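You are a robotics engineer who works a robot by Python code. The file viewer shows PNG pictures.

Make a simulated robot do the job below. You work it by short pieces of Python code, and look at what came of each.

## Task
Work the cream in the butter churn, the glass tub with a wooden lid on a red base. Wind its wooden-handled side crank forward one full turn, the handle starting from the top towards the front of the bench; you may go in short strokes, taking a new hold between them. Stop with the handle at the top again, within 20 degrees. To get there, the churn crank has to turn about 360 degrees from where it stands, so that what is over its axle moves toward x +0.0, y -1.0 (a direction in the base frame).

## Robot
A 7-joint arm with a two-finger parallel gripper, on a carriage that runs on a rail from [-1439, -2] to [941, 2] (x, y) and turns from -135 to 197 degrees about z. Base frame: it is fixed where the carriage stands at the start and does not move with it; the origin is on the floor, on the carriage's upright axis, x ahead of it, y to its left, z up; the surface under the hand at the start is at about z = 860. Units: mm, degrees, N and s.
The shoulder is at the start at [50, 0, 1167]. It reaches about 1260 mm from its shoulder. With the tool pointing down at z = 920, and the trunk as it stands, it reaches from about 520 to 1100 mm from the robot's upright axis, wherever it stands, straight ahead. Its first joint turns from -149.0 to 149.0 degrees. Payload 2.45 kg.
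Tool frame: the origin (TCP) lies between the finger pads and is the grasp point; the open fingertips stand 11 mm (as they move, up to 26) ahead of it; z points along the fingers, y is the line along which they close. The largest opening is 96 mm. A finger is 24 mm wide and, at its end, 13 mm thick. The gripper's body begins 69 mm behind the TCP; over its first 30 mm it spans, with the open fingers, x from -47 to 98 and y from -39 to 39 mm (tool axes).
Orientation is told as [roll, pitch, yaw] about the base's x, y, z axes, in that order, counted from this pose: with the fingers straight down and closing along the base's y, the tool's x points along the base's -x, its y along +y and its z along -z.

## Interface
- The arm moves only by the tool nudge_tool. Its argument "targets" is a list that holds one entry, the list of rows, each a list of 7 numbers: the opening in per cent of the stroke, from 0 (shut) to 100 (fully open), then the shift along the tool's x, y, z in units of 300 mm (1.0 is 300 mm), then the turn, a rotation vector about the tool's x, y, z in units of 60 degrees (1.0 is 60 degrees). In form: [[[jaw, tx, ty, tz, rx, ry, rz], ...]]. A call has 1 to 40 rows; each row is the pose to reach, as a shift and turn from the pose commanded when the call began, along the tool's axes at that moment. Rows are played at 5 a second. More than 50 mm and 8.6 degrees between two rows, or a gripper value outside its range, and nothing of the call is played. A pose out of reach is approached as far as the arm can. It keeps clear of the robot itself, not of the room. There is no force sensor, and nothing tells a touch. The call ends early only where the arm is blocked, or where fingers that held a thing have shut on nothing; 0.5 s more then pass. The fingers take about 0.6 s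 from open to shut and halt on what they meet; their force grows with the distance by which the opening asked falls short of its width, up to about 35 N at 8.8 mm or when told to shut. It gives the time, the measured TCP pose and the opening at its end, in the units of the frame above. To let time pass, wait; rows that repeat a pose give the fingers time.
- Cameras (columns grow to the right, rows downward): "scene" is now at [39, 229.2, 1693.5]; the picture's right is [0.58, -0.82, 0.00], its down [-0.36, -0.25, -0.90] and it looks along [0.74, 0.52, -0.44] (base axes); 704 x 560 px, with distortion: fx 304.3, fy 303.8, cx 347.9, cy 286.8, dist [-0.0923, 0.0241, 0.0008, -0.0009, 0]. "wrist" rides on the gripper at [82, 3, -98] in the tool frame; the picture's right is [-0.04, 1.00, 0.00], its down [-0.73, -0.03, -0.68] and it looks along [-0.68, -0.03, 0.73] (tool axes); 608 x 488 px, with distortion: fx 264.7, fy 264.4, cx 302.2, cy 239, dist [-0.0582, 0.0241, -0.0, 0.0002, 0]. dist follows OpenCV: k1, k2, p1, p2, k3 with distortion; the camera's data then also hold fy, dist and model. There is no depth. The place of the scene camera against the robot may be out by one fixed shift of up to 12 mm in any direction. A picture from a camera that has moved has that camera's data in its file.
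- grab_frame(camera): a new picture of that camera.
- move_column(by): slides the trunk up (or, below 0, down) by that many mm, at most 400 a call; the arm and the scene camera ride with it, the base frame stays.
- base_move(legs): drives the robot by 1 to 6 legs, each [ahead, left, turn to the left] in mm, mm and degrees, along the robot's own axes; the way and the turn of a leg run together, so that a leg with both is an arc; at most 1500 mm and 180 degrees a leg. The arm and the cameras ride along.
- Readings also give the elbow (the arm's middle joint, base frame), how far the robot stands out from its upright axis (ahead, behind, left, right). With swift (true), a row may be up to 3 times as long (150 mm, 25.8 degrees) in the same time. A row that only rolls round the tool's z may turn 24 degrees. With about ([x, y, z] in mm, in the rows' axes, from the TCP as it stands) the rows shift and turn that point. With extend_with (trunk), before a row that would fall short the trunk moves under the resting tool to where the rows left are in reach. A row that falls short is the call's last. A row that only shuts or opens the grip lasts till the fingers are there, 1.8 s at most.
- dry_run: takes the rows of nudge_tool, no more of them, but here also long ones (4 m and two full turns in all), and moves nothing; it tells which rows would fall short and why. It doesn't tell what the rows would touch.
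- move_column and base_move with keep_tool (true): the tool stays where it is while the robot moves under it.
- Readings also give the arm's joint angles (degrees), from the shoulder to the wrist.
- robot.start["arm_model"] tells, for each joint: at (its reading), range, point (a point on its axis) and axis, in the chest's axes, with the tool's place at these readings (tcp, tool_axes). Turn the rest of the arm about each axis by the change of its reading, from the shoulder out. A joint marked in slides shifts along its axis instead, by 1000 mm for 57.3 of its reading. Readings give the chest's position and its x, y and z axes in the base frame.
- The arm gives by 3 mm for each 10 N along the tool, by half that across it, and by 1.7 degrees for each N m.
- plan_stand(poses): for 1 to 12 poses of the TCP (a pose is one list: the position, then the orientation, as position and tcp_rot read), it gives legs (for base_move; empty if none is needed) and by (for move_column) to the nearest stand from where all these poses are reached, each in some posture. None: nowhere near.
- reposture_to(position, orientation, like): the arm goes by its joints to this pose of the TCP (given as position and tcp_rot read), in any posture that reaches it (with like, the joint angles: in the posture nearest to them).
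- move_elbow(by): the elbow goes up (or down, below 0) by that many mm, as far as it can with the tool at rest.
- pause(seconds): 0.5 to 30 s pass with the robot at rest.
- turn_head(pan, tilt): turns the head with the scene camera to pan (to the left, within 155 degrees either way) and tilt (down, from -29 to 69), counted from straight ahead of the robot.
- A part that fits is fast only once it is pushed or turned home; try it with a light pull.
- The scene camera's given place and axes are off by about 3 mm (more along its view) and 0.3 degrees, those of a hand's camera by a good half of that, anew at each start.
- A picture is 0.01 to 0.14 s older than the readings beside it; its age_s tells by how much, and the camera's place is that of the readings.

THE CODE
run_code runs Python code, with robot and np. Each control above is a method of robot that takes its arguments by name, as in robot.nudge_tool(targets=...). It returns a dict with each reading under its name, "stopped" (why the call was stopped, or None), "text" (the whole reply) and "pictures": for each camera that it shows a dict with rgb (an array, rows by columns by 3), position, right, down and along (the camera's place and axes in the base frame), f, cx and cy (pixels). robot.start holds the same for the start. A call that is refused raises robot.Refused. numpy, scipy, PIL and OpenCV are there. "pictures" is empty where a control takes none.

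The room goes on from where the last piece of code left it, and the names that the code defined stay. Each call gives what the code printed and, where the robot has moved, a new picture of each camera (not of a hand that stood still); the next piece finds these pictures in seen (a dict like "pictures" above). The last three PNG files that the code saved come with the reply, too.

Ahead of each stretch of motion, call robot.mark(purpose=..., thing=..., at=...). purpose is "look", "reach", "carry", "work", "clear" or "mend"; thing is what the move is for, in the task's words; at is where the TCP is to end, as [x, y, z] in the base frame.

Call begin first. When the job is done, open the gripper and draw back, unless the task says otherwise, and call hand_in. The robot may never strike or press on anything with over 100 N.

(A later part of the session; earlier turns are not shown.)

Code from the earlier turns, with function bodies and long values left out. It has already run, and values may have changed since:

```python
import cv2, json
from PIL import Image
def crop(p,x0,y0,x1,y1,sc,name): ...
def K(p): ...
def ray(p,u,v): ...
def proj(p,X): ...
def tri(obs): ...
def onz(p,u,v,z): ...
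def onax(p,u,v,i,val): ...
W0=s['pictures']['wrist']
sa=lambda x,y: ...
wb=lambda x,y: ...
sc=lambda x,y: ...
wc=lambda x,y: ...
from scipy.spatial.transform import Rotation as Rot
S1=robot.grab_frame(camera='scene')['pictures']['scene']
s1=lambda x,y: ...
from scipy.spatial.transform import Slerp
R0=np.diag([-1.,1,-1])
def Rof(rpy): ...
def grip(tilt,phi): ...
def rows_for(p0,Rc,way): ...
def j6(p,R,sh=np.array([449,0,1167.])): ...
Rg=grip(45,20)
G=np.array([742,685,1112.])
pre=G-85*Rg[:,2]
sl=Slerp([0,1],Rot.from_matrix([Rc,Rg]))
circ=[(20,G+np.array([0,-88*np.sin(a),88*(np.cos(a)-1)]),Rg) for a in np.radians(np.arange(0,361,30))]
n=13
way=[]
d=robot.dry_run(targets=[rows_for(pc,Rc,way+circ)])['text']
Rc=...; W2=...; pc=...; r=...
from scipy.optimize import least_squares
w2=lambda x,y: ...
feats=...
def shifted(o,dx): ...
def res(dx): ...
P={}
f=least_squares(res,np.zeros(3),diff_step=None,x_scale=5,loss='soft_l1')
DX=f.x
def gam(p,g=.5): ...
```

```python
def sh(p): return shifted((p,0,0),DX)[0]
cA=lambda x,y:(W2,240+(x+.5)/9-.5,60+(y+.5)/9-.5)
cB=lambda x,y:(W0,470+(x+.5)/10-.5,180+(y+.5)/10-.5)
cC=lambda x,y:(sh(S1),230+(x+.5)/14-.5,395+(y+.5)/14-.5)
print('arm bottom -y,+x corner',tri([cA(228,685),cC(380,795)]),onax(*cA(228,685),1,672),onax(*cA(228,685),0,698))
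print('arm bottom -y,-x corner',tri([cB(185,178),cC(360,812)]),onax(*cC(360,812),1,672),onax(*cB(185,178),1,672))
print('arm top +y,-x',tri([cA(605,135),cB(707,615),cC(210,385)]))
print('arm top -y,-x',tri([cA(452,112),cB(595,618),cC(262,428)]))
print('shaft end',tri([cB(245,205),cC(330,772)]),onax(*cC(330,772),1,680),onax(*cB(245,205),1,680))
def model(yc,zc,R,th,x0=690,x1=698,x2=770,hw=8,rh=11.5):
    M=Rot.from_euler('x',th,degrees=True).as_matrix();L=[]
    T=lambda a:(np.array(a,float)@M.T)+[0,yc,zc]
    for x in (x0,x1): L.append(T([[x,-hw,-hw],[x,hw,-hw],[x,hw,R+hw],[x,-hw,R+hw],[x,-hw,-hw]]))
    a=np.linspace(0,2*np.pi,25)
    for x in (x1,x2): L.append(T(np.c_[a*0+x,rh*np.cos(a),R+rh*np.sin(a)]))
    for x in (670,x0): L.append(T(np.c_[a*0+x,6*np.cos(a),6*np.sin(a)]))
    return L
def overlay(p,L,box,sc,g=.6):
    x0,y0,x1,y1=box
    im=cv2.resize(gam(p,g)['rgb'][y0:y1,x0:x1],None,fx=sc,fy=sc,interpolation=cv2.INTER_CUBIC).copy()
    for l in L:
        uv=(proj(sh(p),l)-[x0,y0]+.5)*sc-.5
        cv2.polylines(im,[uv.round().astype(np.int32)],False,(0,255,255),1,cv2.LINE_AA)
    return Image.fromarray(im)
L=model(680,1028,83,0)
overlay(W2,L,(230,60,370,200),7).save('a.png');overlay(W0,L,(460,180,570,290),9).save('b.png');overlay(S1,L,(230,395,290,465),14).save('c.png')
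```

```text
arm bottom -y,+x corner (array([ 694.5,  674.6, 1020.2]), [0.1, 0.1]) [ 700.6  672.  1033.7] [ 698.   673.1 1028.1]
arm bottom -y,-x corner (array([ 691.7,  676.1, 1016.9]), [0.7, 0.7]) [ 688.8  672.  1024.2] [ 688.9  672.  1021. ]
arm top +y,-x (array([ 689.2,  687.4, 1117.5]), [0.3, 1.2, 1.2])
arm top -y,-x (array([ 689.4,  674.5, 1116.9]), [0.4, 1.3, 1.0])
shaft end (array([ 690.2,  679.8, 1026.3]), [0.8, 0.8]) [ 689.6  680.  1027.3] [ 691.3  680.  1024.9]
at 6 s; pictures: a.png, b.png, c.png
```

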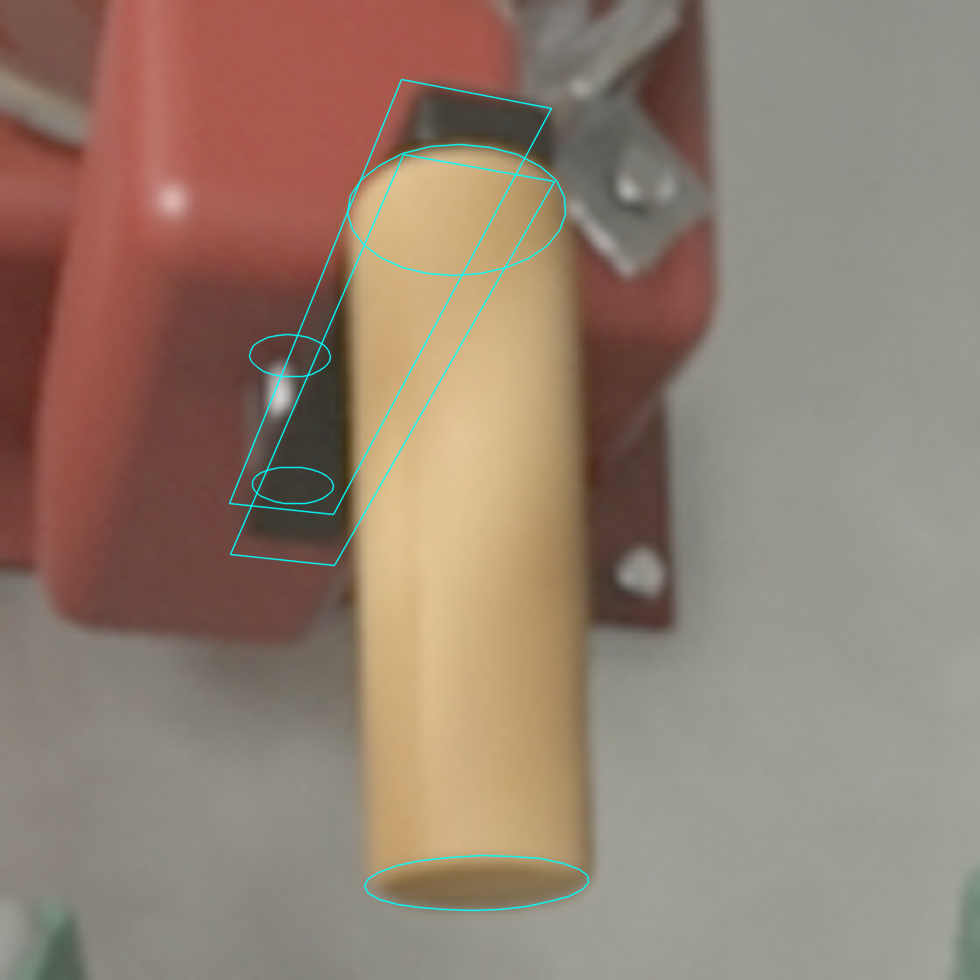

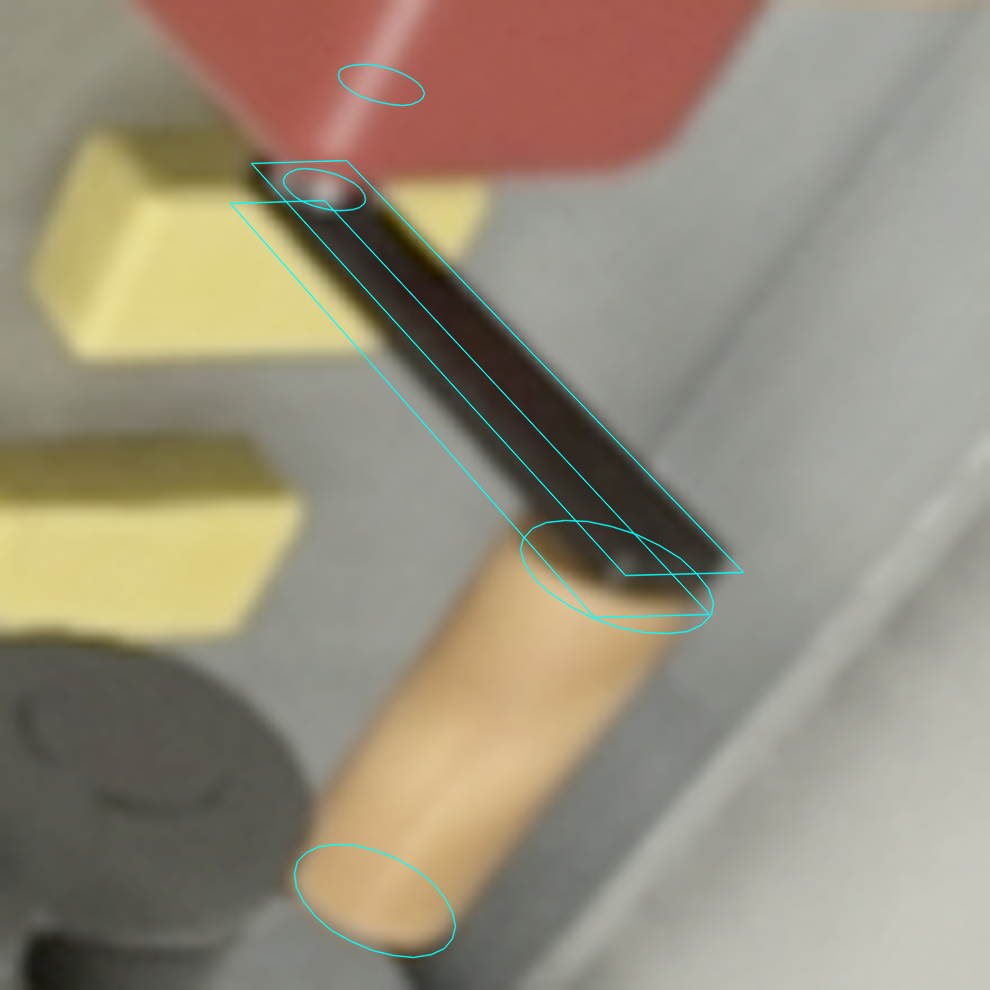

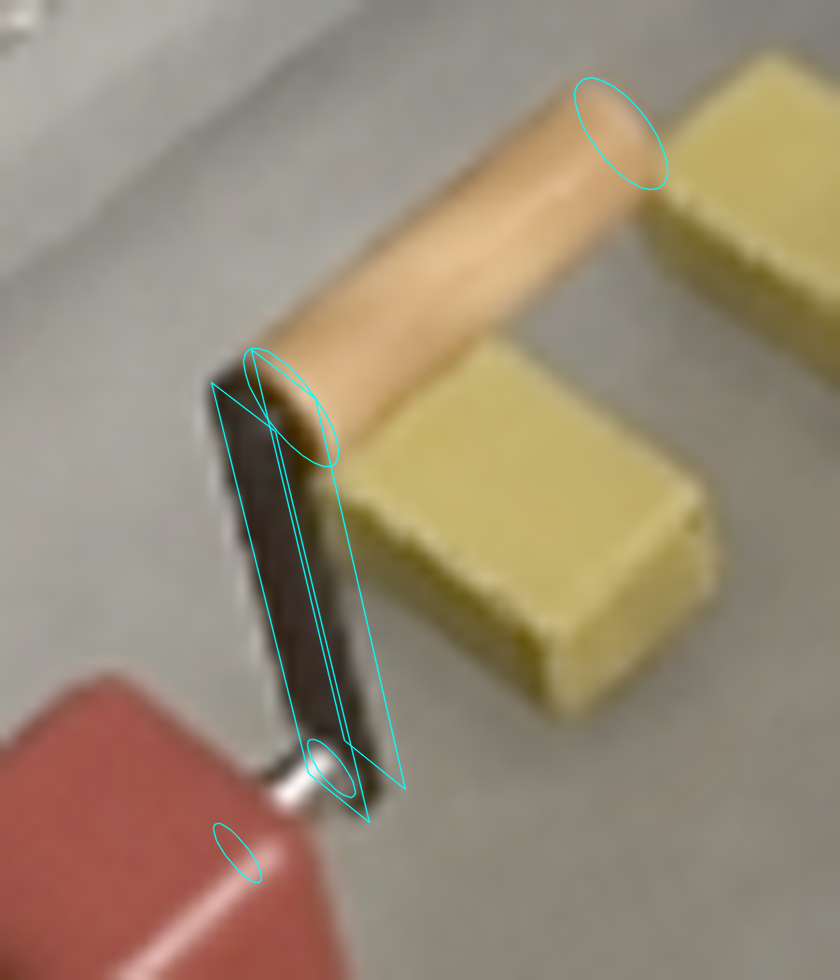

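```python
yc,zc,RR=680.7,1026.5,84.
G=np.array([742,680.5,1110.5])
pc=pc+0.5*(np.array(r['position'])-pc)
way=[]
for u in (.15,.42,.7,.9,1.0):
    way.append((70-20*u,pc+(G-pc)*u,Rg))
way.append((20,G,Rg))
robot.mark(purpose='reach',thing='churn crank handle',at=G.tolist())
r=robot.nudge_tool(targets=[rows_for(pc,Rc,way)]);print(r['text'],r['stopped'])
pc=G.copy()
W3=robot.grab_frame(camera='wrist')['pictures']['wrist']
overlay(W3,model(yc,zc,RR,0,x1=696,hw=7),(190,100,430,370),4,1).save('a.png')
```

```text
t: 7.9
position: [742.1, 680.4, 1111.3]
tcp_rot: [27.4, 41.7, 19.1]
gripper_width: 23.0
joint angles: [-54.5, 96.4, 8.4, 9.6, 48.5, -106.6, 56.4]
elbow: [839.8, 547.3, 1243.5]
joints allow a turn about the tool's z of: [110.0, -220.0]
trunk travel left (down, up): [-672.0, 38.0]
robot x, y, heading: [401.3, 3.3, 0.3]
stands out: [751.0, 2049.0, 712.0, 219.0]
chest position: [399.5, -0.7, 1167.4]
chest axes: [[1.0, 0.0017, 0.0], [-0.0017, 1.0, -0.0001], [0.0, 0.0001, 1.0]]
head pan, tilt: [35.2, 25.9] None
at 8 s; pictures: scene, wrist, a.png
```

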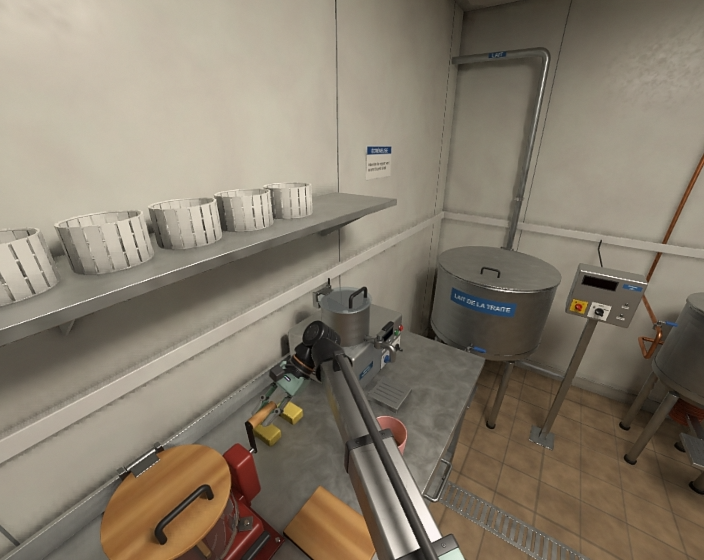

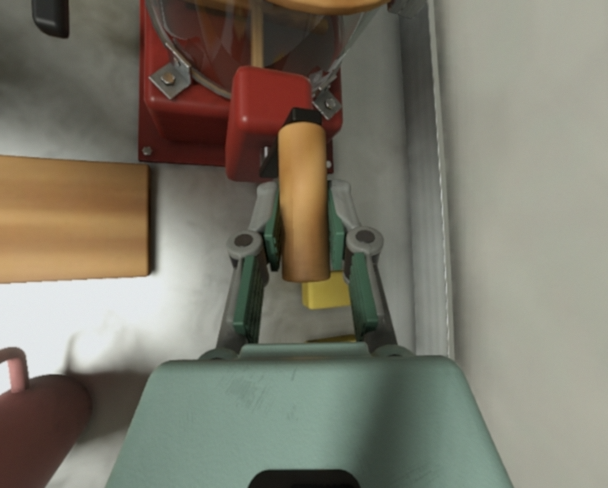

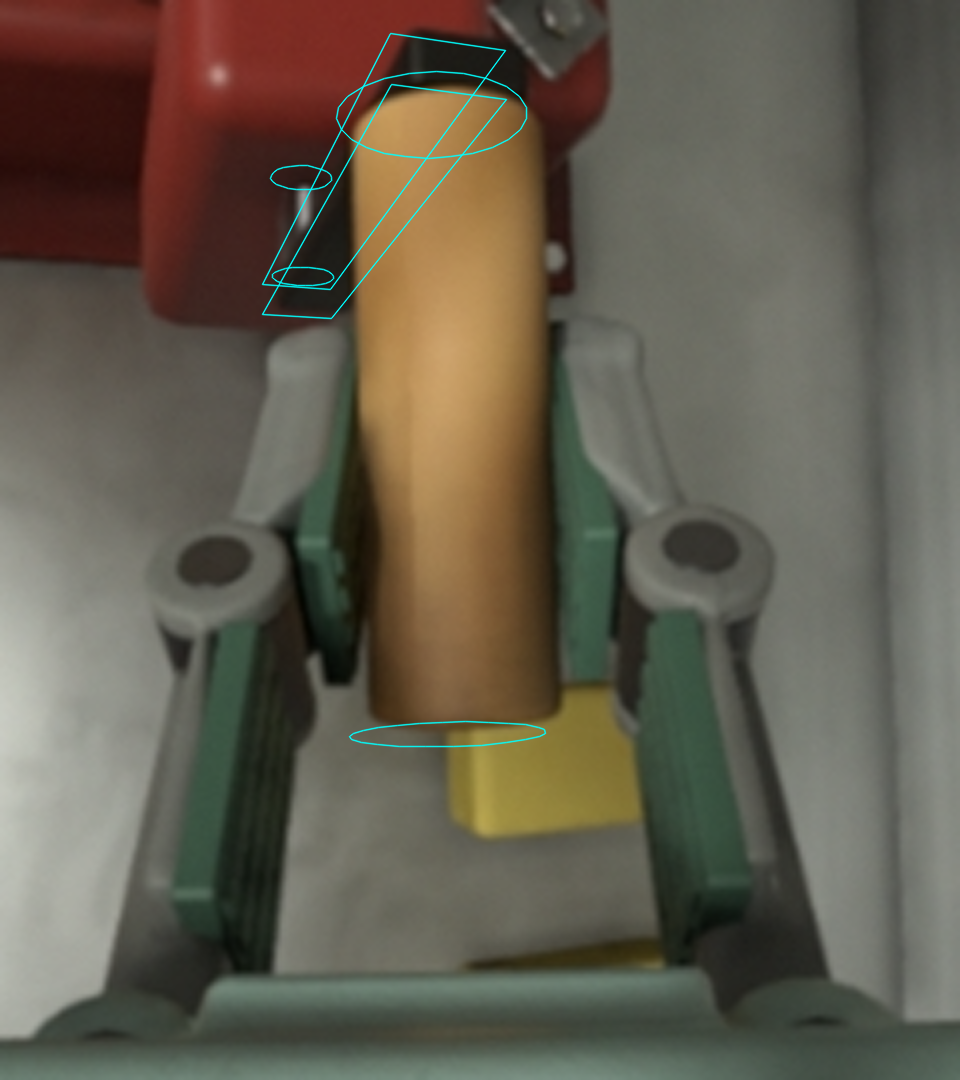

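```python
w3=lambda x,y:(W3,190+(x+.5)/4-.5,100+(y+.5)/4-.5)
for k in P: print(k,proj(W3,P[k]).round(1))
Rm=Rof(r['tcp_rot']);pm=np.array(r['position'])
def tool_pt(o,ax,val):
    c,d=ray(*o);c=Rm.T@(c-pm);d=Rm.T@d;return (c+d*(val-c[ax])/d[ax]).round(1)
print('cam in tool',Rm.T@(W3['position']-pm))
print('pad R tip',tool_pt(w3(553,322),0,11),'rear',tool_pt(w3(587,531),0,11),'rear low',tool_pt(w3(563,682),0,-11))
print('pad L tip',tool_pt(w3(358,330),0,11),'rear',tool_pt(w3(328,541),0,11),'rear low',tool_pt(w3(352,686),0,-11))
print('tip',tri([w3(464,717),w2(395,505),wb(372,800)]))
crop(gam(W3,.6),130,50,350,200,5,'a.png')
crop(gam(W2,.6),150,30,350,170,5,'b.png')
```

```text
tip [[301.3 282.6]]
root [[297.1 131.4]]
gear [[237.5 123.8]]
board1 [[145.2 277. ]]
board2 [[144.8 165. ]]
bolt [[163.4  77.9]]
platebolt [[144.4 150.9]]
but1 [[305.7 274.6]]
but2 [[307.5 347.5]]
cam in tool [ 78.95101408   4.30520747 -96.247299  ]
pad R tip [11.  14.3 19.9] rear [ 11.   14.8 -19.5] rear low [-11.   13.2 -19.7]
pad L tip [ 11.  -10.   19.6] rear [ 11.  -10.3 -19.9] rear low [-11.  -10.3 -19.5]
tip (array([ 769.6,  680.9, 1111.1]), [2.1, 0.6, 1.6])
at 8 s; pictures: a.png, b.png
```

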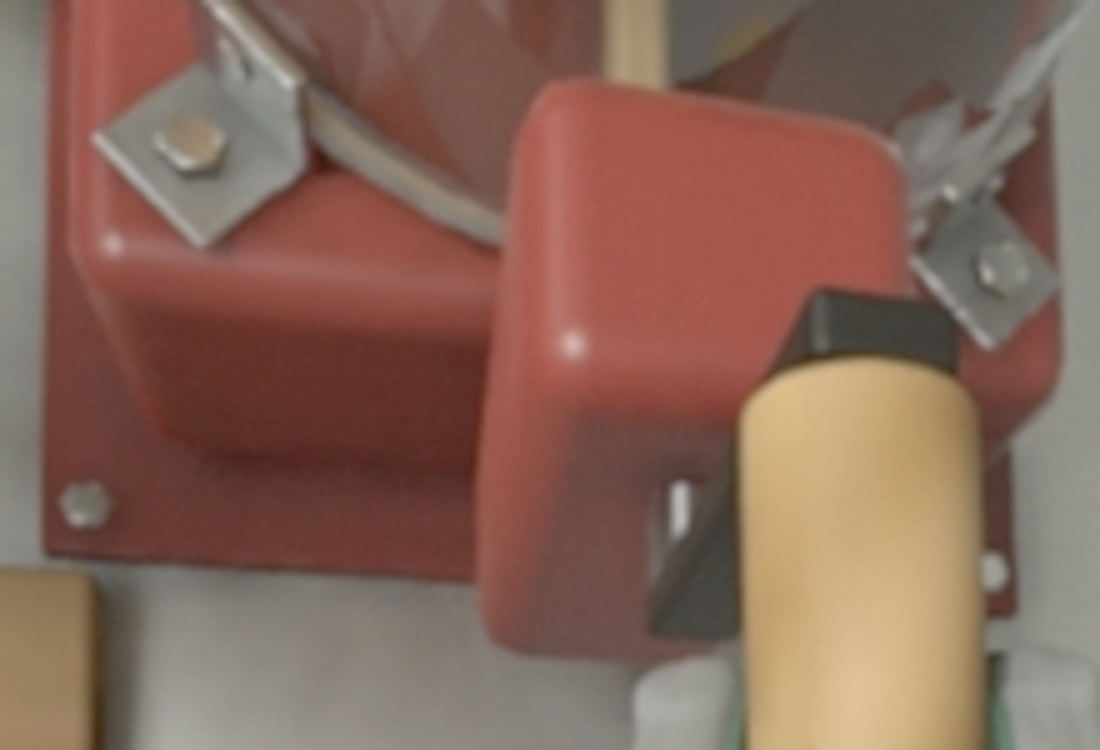

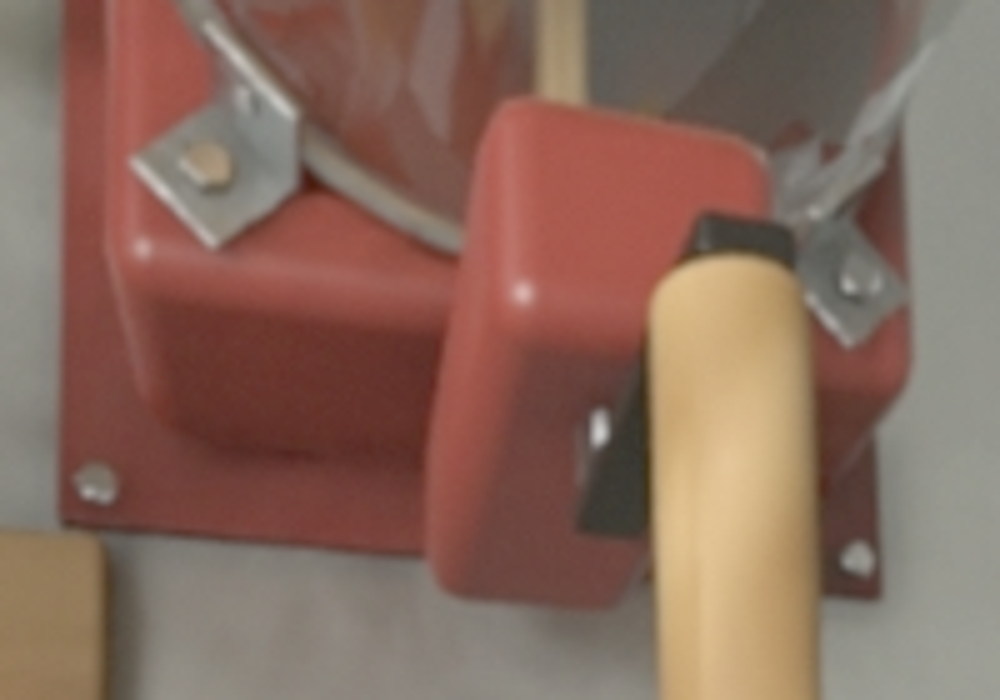

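```python
yc,zc,RR=682.,1026.5,84.
def on(th,dz=0.):
    a=np.radians(th);return np.array([742,yc-RR*np.sin(a),zc+RR*np.cos(a)])
way=[(20,on(t),Rg) for t in (5,13,23,33,43,51,55)]
robot.mark(purpose='work',thing='churn crank',at=way[-1][1].tolist())
cmd={'W2':pre.copy(),'W3':G.copy()}
r=robot.nudge_tool(targets=[rows_for(pc,Rc,way)]);print(r['text'],r['stopped'])
pc=way[-1][1].copy();print(pc);cmd['W4']=pc.copy()
W4=robot.grab_frame(camera='wrist')['pictures']['wrist']
for k,w in (('W2',W2),('W3',W3),('W4',W4)): print(k,Rg.T@(w['position']-cmd[k]),Rg.T@w['along'],Rg.T@w['right'])
overlay(W4,model(yc,zc,RR,55,x1=697,hw=7),(190,60,430,330),4,.8).save('a.png')
Image.fromarray(np.hstack([W3['rgb'][100:300,260:350],W4['rgb'][100:300,260:350]])).resize((900,1000),Image.BICUBIC).save('b.png')
```

```text
t: 9.8
position: [743.5, 614.7, 1076.1]
tcp_rot: [28.1, 41.4, 19.2]
gripper_width: 23.0
joint angles: [-51.3, 94.2, 6.8, 8.0, 47.9, -106.8, 52.5]
elbow: [833.2, 483.3, 1211.4]
joints allow a turn about the tool's z of: [120.0, -220.0]
trunk travel left (down, up): [-672.0, 38.0]
robot x, y, heading: [401.3, 3.3, 0.3]
stands out: [751.0, 2049.0, 646.0, 219.0]
chest position: [399.4, -0.5, 1167.4]
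chest axes: [[1.0, 0.0017, 0.0001], [-0.0017, 1.0, -0.0003], [-0.0001, 0.0003, 1.0]]
head pan, tilt: [35.2, 25.9] None
[ 742.          613.19122828 1074.68042065]
W2 [  80.71592696    2.00335187 -100.08488786] [-0.67753497 -0.02618153  0.73495204] [-0.04065499  0.99918888 -0.00191284]
W3 [ 79.23097709   4.29145384 -97.05006797] [-0.67681589 -0.02564327  0.73564718] [-3.73329867e-02  9.99300120e-01  5.63434111e-04]
W4 [ 80.92769554   2.7265343  -98.74678643] [-0.67734631 -0.01764656  0.73547049] [-0.03791054  0.9992597  -0.01102125]
at 10 s; pictures: scene, wrist, a.png, b.png
```

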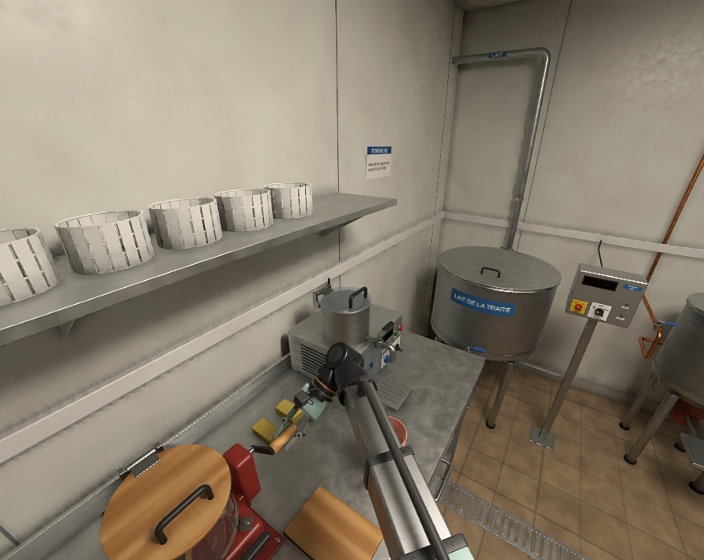

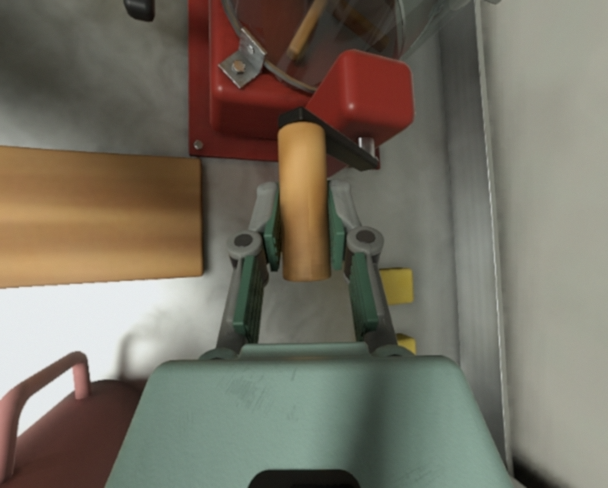

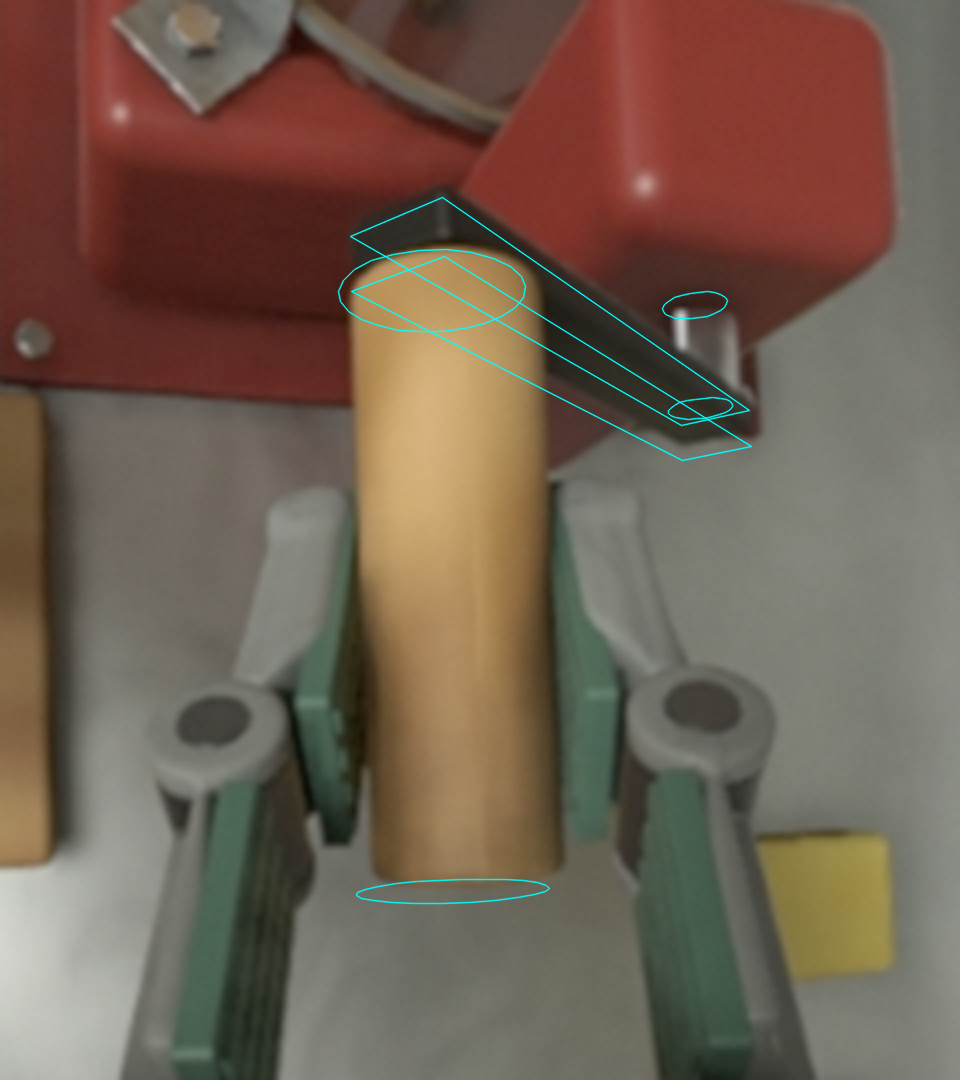

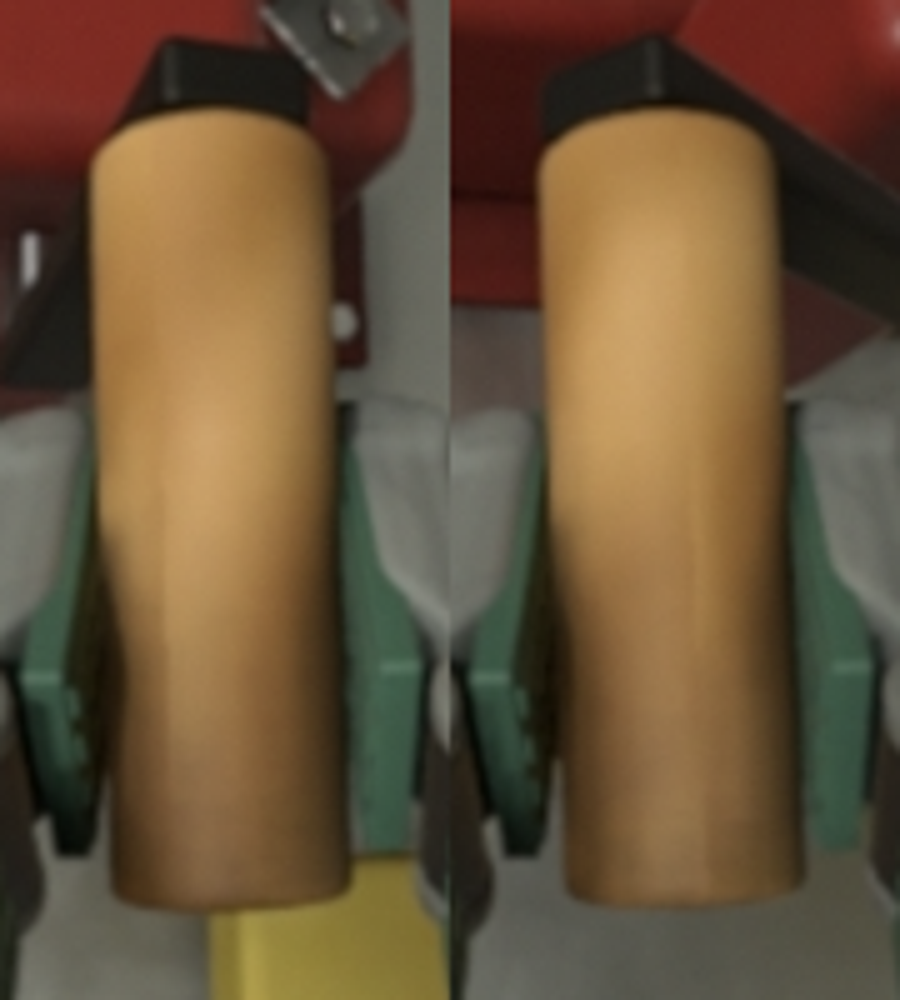

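```python
uu=np.array([0,np.sin(np.radians(20)),-np.cos(np.radians(20))])
def doff(th): return np.interp(th,[0,55,100,168,280,348,400],[0,0,-5,8.6,8.6,-5,-5])
def sim(mu,tau,dfun,N0=16,dR=0,kn=6.,kt=4.5,rh=11.5):
    # quasi-static planar model; n = closing axis (+y side), u = along the fingers
    from scipy.optimize import brentq
    th=0.;q=0.;log=[];R=84+dR
    for tc in np.arange(.25,365,.25):
        a=np.radians(tc-20);gn=-84*np.sin(a);gu=-84*np.cos(a)+dfun(tc)
        def ev(t):
            b=t-np.radians(20);hn=-R*np.sin(b);hu=-R*np.cos(b)
            Fn=kn*(gn-hn);Nf=max(N0+Fn/2,Fn,0);Nb=max(N0-Fn/2,-Fn,0)
            dt=t-th;eps=2e-3
            fr=lambda dq:(mu*Nf*np.tanh((dq-rh*dt)/eps),mu*Nb*np.tanh((dq+rh*dt)/eps))
            dq=brentq(lambda dq:kt*(gu-(hu+q+dq))-sum(fr(dq)),-300,300)
            f1,f2=fr(dq)
            return Fn*(-R*np.cos(b))+(f1+f2)*R*np.sin(b)+rh*(f1-f2)-tau,dq,Fn,f1+f2
        t=th
        if ev(th)[0]>0:
            hi=th+.002
            while ev(hi)[0]>0: hi+=.004
            t=brentq(lambda t:ev(t)[0],th,hi)
        _,dq,Fn,Ft=ev(t);th=t;q+=dq;log.append((tc,np.degrees(th),q,np.hypot(Fn,Ft)))
    L=np.array(log);return f'Fmax {L[:,3].max():.0f} at {L[L[:,3].argmax(),0]:.0f} q {L[:,2].min():.0f}..{L[:,2].max():.0f} end lag {L[-1,0]-L[-1,1]:.1f}'
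for mu in (.5,.8,1.,1.3):
    for tau in (200,600):
        print(mu,tau,'plain:',sim(mu,tau,lambda t:0),'| rolling:',sim(mu,tau,doff))
w4=lambda x,y:(W4,190+(x+.5)/4-.5,60+(y+.5)/4-.5)
# shaft axis from the centre lines in W4 and W3, and the scene view
def plane_yz(o):
    c,d=ray(*o);n=np.array([d[2],-d[1]]);n/=np.linalg.norm(n);return n,n@c[1:]
for o in (w4(706,340),w3(316,215),cC(330,772),cB(245,205)):
    n_,b_=plane_yz(o);print('y at z=1026.5:',(b_-n_[1]*1026.5)/n_[0],'dy/dz',-n_[1]/n_[0])
```

```text
0.5 200 plain: Fmax 41 at 150 q -12..12 end lag 0.7 | rolling: Fmax 16 at 156 q -7..10 end lag 0.7
0.5 600 plain: Fmax 56 at 156 q -15..15 end lag 1.4 | rolling: Fmax 27 at 160 q -9..13 end lag 1.4
0.8 200 plain: Fmax 57 at 342 q -14..14 end lag 1.2 | rolling: Fmax 17 at 170 q -8..12 end lag 0.9
0.8 600 plain: Fmax 69 at 347 q -16..16 end lag 1.9 | rolling: Fmax 29 at 173 q -10..15 end lag 1.7
1.0 200 plain: Fmax 65 at 349 q -15..15 end lag 1.6 | rolling: Fmax 21 at 176 q -9..13 end lag 1.2
1.0 600 plain: Fmax 76 at 173 q -17..17 end lag 2.4 | rolling: Fmax 32 at 179 q -11..15 end lag 2.1
1.3 200 plain: Fmax 73 at 356 q -17..17 end lag 2.2 | rolling: Fmax 26 at 182 q -10..14 end lag 1.7
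1.3 600 plain: Fmax 81 at 180 q -18..18 end lag 3.1 | rolling: Fmax 35 at 186 q -11..16 end lag 2.4
y at z=1026.5: 684.149342256344 dy/dz -0.6637943160613882
y at z=1026.5: 683.6059401759759 dy/dz -0.20585360402752215
y at z=1026.5: 680.5193961591029 dy/dz -0.6871313182432092
y at z=1026.5: 678.6503713168084 dy/dz -0.8588708675566986
at 10 s; pictures: none, as the robot has not moved
```

```python
def doff(th): return np.interp(th,[0,55,98,174,278,354,400],[0,0,-7,8.3,8.3,-7,-7])
RR=83.5;zc=1027.
ths=[59,66]+list(range(75,196,10))+[202,205]
way=[(20,on(t)+doff(t)*uu,Rg) for t in ths]
robot.mark(purpose='work',thing='churn crank',at=way[-1][1].tolist())
r=robot.nudge_tool(targets=[rows_for(pc,Rc,way)]);print(r['text'],r['stopped'])
pc=way[-1][1].copy();print(pc);cmd['W5']=pc.copy()
W5=robot.grab_frame(camera='wrist')['pictures']['wrist']
overlay(W5,model(yc,zc,RR,205,x1=697,hw=7),(160,20,460,320),3,.8).save('a.png')
```

```text
t: 13.7
position: [743.4, 720.1, 942.5]
tcp_rot: [27.6, 41.3, 19.0]
gripper_width: 21.8
joint angles: [-56.1, 84.3, 9.3, 10.4, 46.8, -96.9, 48.3]
elbow: [841.2, 582.8, 1099.6]
joints allow a turn about the tool's z of: [120.0, -220.0]
trunk travel left (down, up): [-672.0, 38.0]
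robot x, y, heading: [401.3, 3.3, 0.3]
stands out: [751.0, 2049.0, 750.0, 218.0]
chest position: [400.0, -0.1, 1167.5]
chest axes: [[1.0, 0.0016, -0.0002], [-0.0016, 1.0, 0.0], [0.0002, 0.0, 1.0]]
head pan, tilt: [35.2, 25.9] None
[742.         720.12739204 943.52385103]
at 14 s; pictures: scene, wrist, a.png
```

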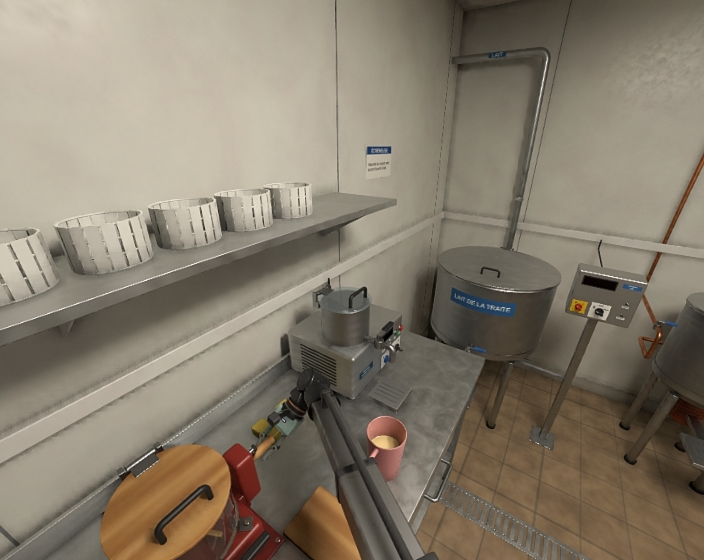

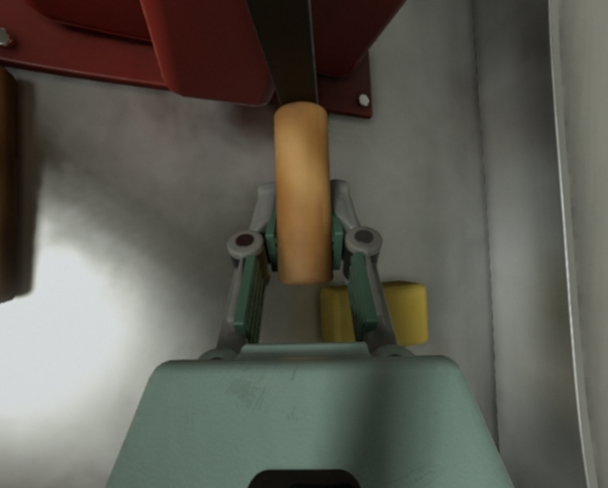

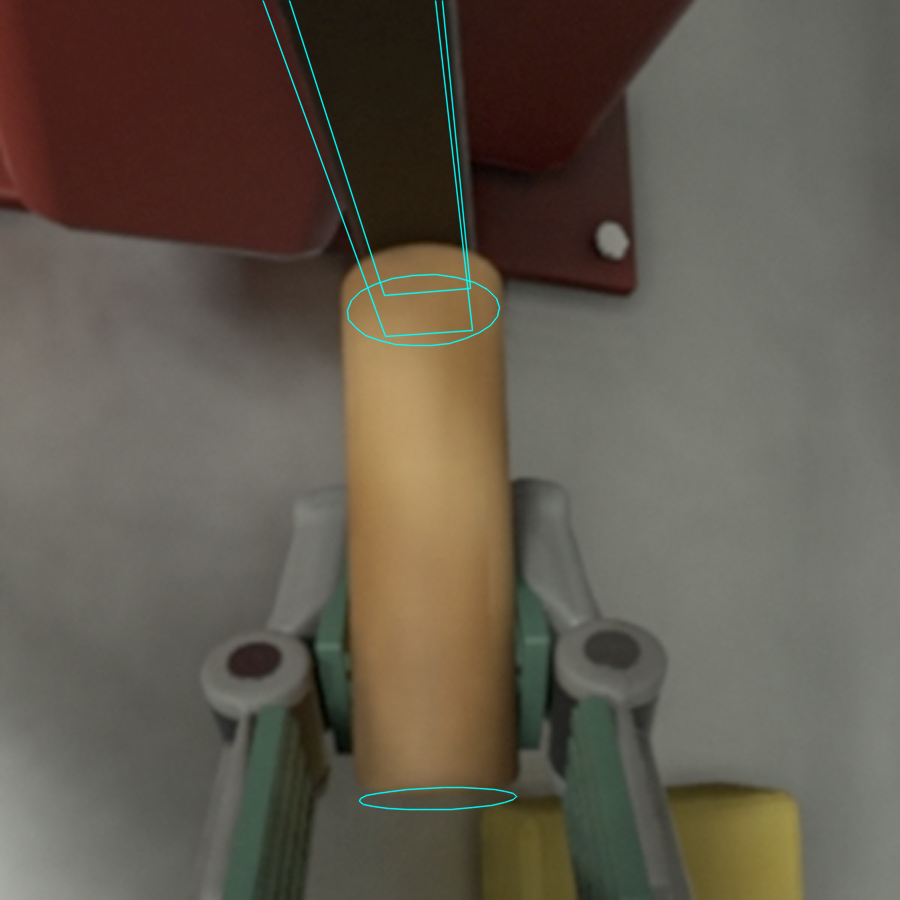

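```python
yc,zc,RR=681.7,1029.8,81.2
def doff(th): return np.interp(th,[205,255,278,352,400],[13.5,8,7.5,-7,-7])
ths=[209,216]+list(range(225,346,10))+[353,358,361]
way=[(20,on(t)+doff(t)*uu,Rg) for t in ths]
robot.mark(purpose='work',thing='churn crank',at=way[-1][1].tolist())
r=robot.nudge_tool(targets=[rows_for(pc,Rc,way)]);print(r['text'],r['stopped'])
pc=way[-1][1].copy();print(pc)
W6=robot.grab_frame(camera='wrist')['pictures']['wrist']
S6=robot.grab_frame(camera='scene')['pictures']['scene']
overlay(W6,model(yc,zc,RR,0,x1=697,hw=7),(160,20,460,320),3,.8).save('a.png')
Image.fromarray(np.hstack([S1['rgb'][380:480,220:300],S6['rgb'][380:480,220:300]])).resize((1280,800),Image.BICUBIC).save('b.png')
```

```text
t: 17.7
position: [743.0, 681.3, 1117.5]
tcp_rot: [27.8, 41.3, 18.9]
gripper_width: 23.7
joint angles: [-54.5, 97.0, 8.4, 9.5, 48.6, -106.3, 56.8]
elbow: [837.0, 541.7, 1249.3]
joints allow a turn about the tool's z of: [110.0, -230.0]
trunk travel left (down, up): [-672.0, 38.0]
robot x, y, heading: [401.3, 3.3, 0.3]
stands out: [751.0, 2049.0, 712.0, 218.0]
chest position: [400.3, 1.2, 1168.3]
chest axes: [[1.0, 0.0017, -0.0001], [-0.0017, 1.0, -0.0006], [0.0001, 0.0006, 1.0]]
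head pan, tilt: [35.2, 25.9] None
[ 742.          677.88872359 1117.56548119]
at 18 s; pictures: scene, wrist, a.png, b.png
```

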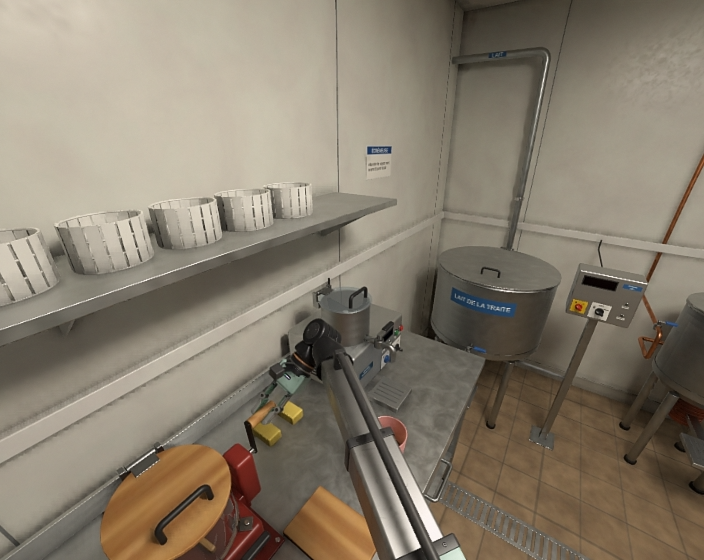

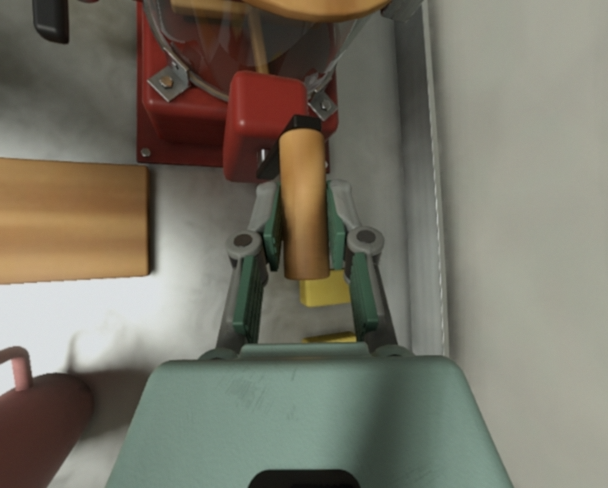

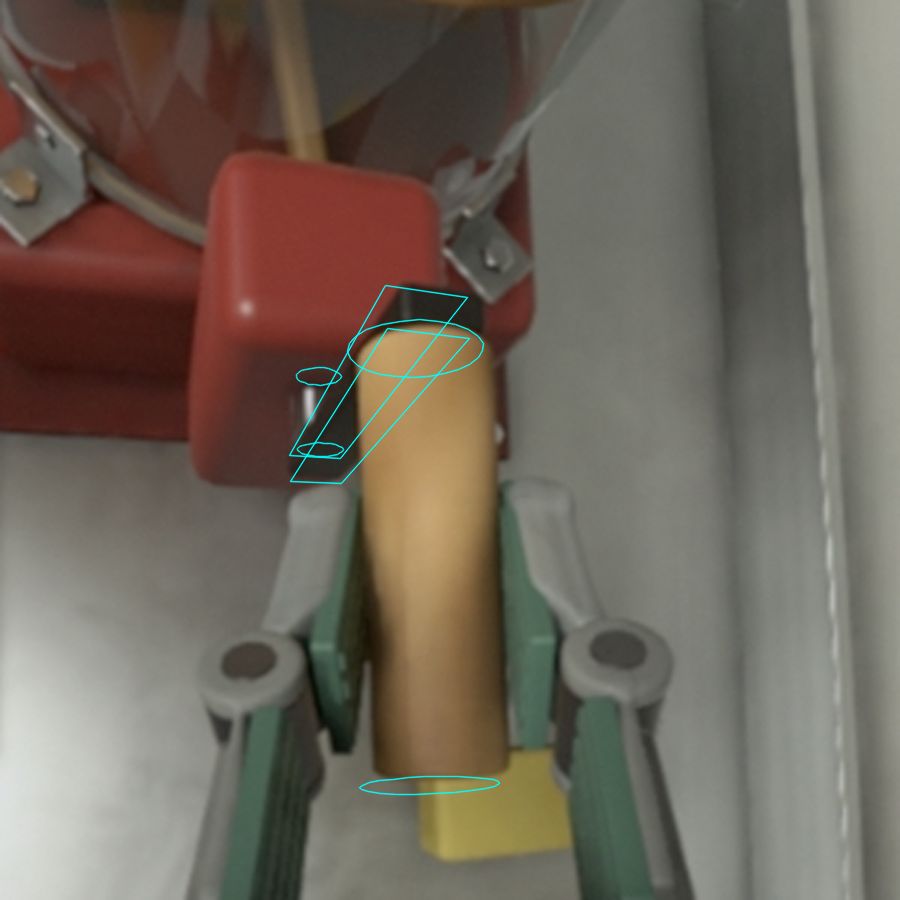

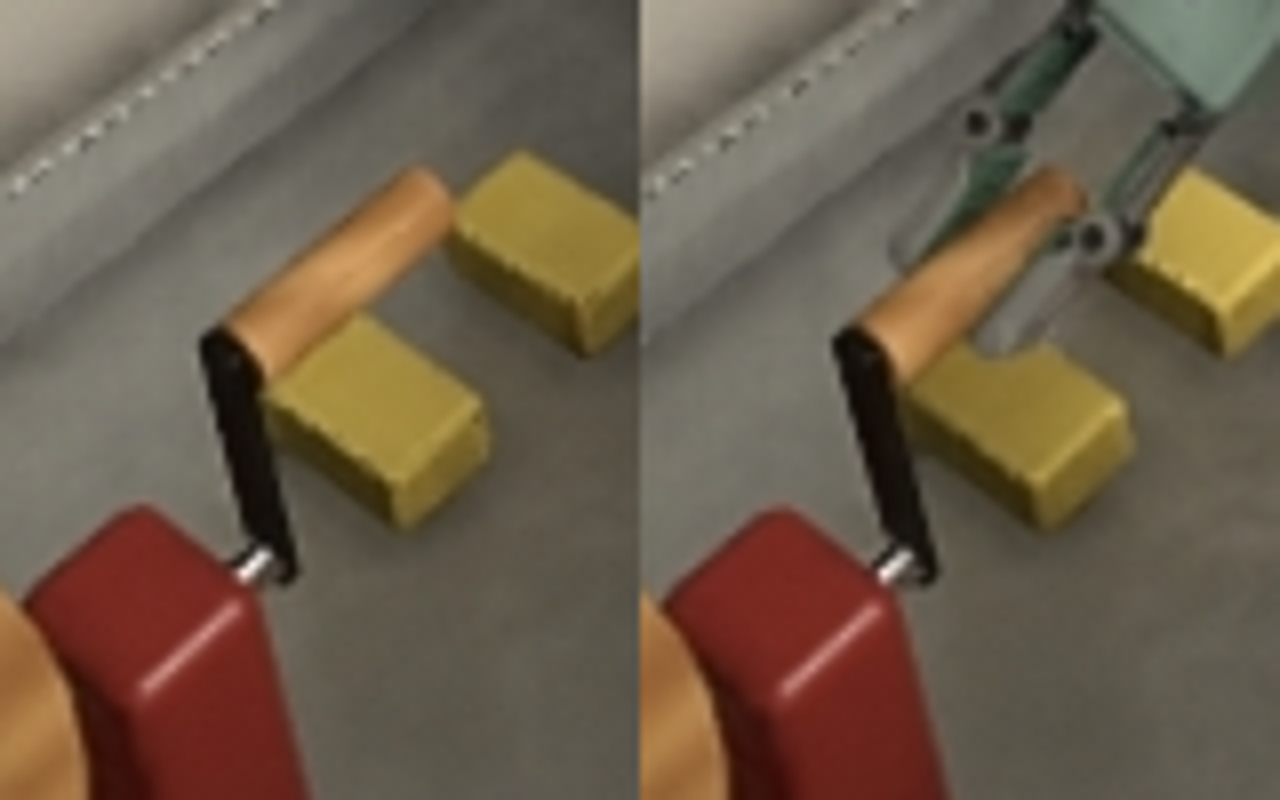

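```python
back=-Rg[:,2]
way=[(65,pc,Rg)]+[(j,pc+back*d,Rg) for j,d in ((75,12),(85,36),(95,64),(100,88),(100,100))]
print(robot.dry_run(targets=[rows_for(pc,Rc,way)])['text'])
robot.mark(purpose='clear',thing='churn crank handle',at=way[-1][1].tolist())
r=robot.nudge_tool(targets=[rows_for(pc,Rc,way)]);print(r['text'],r['stopped'])
pc=way[-1][1].copy()
W7=robot.grab_frame(camera='wrist')['pictures']['wrist']
S7=robot.grab_frame(camera='scene')['pictures']['scene']
overlay(W7,model(yc,zc,RR,0,x1=697,hw=7),(220,40,380,220),5,.8).save('a.png')
Image.fromarray(np.hstack([S1['rgb'][380:480,220:300],S7['rgb'][380:480,220:300]])).resize((1280,800),Image.BICUBIC).save('b.png')
```

```text
every row is in reach
t: 19.9
position: [814.2, 653.5, 1183.5]
tcp_rot: [27.2, 41.6, 18.9]
gripper_width: 95.5
joint angles: [-49.2, 101.4, 9.5, 10.5, 49.2, -113.8, 56.8]
elbow: [901.5, 526.0, 1306.7]
joints allow a turn about the tool's z of: [110.0, -230.0]
trunk travel left (down, up): [-672.0, 38.0]
robot x, y, heading: [401.3, 3.3, 0.3]
stands out: [751.0, 2049.0, 714.0, 218.0]
chest position: [399.4, 1.4, 1166.4]
chest axes: [[1.0, 0.0016, 0.0], [-0.0016, 1.0, 0.0], [0.0, 0.0, 1.0]]
head pan, tilt: [35.2, 25.9] None
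at 20 s; pictures: scene, wrist, a.png, b.png
```

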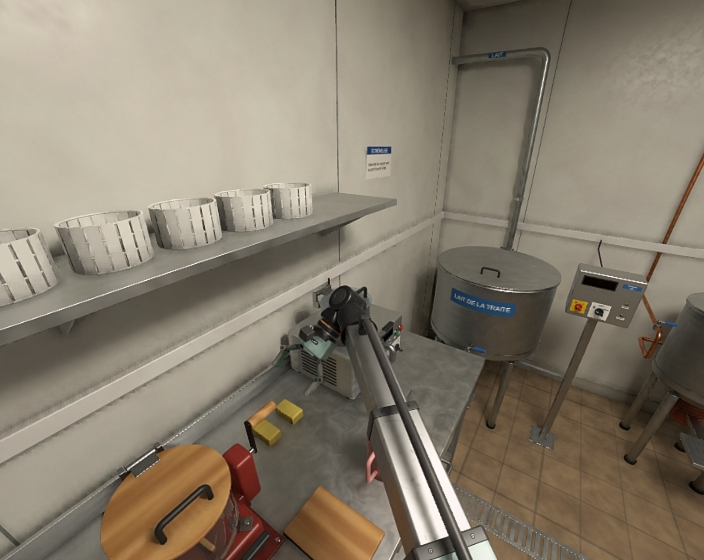

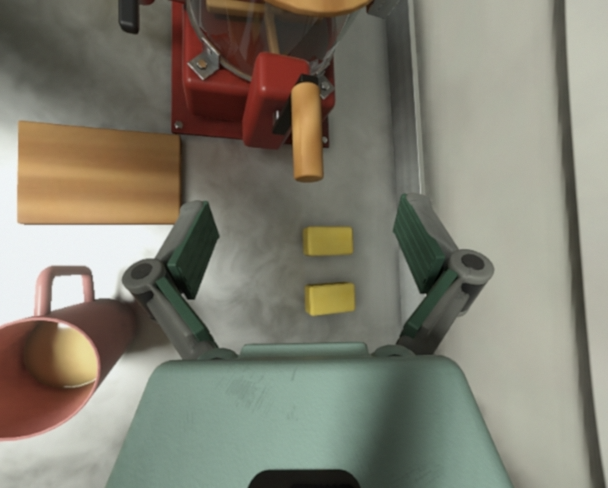

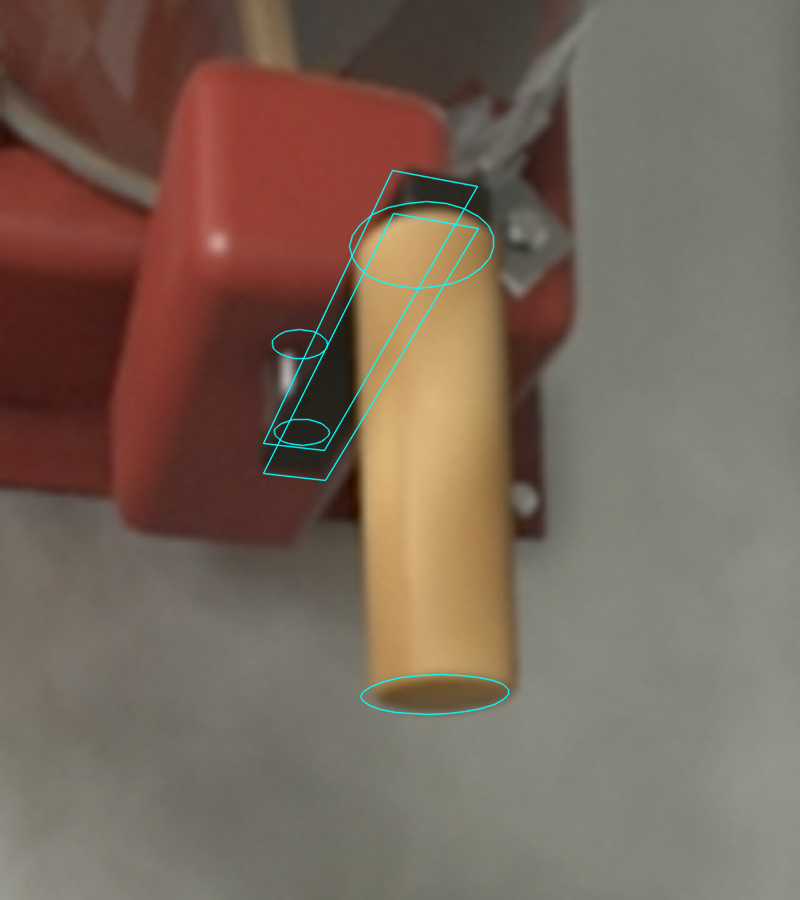

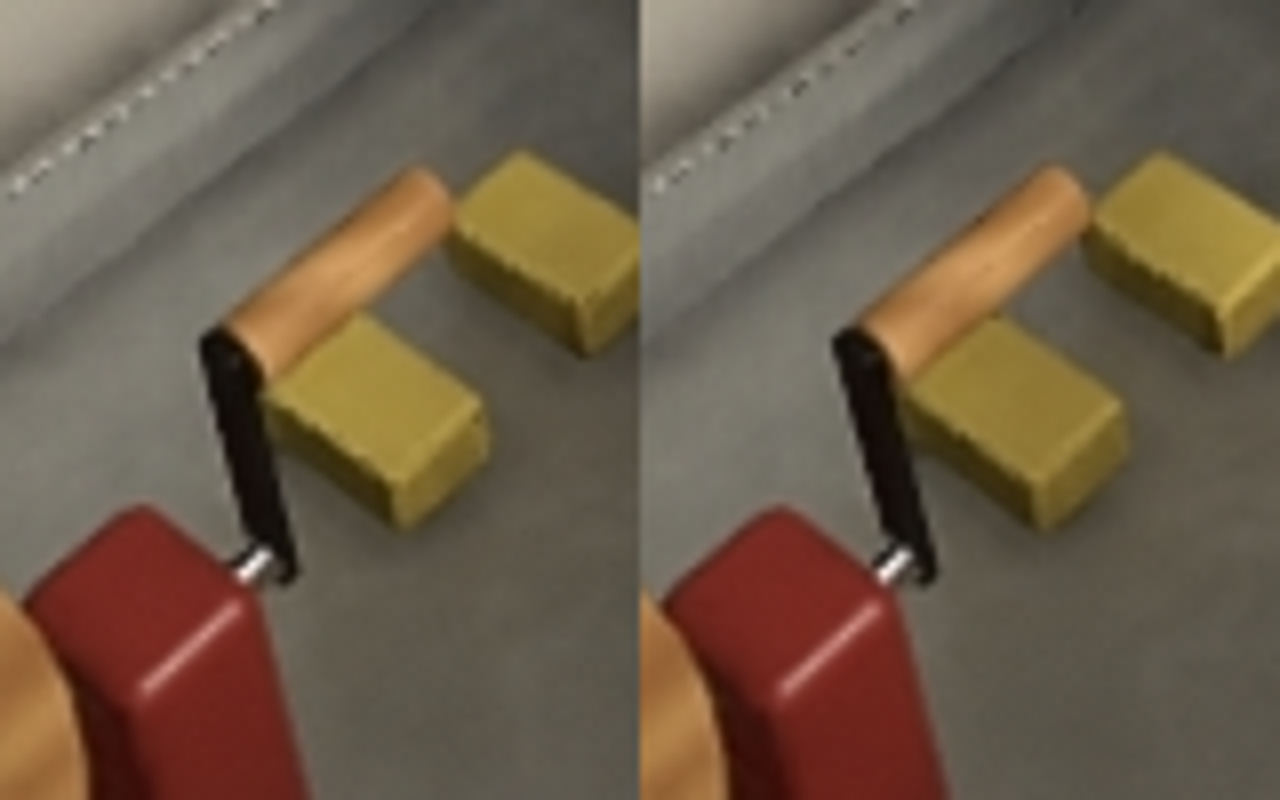

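Request:
hand_in()

```text
Handed in.
```

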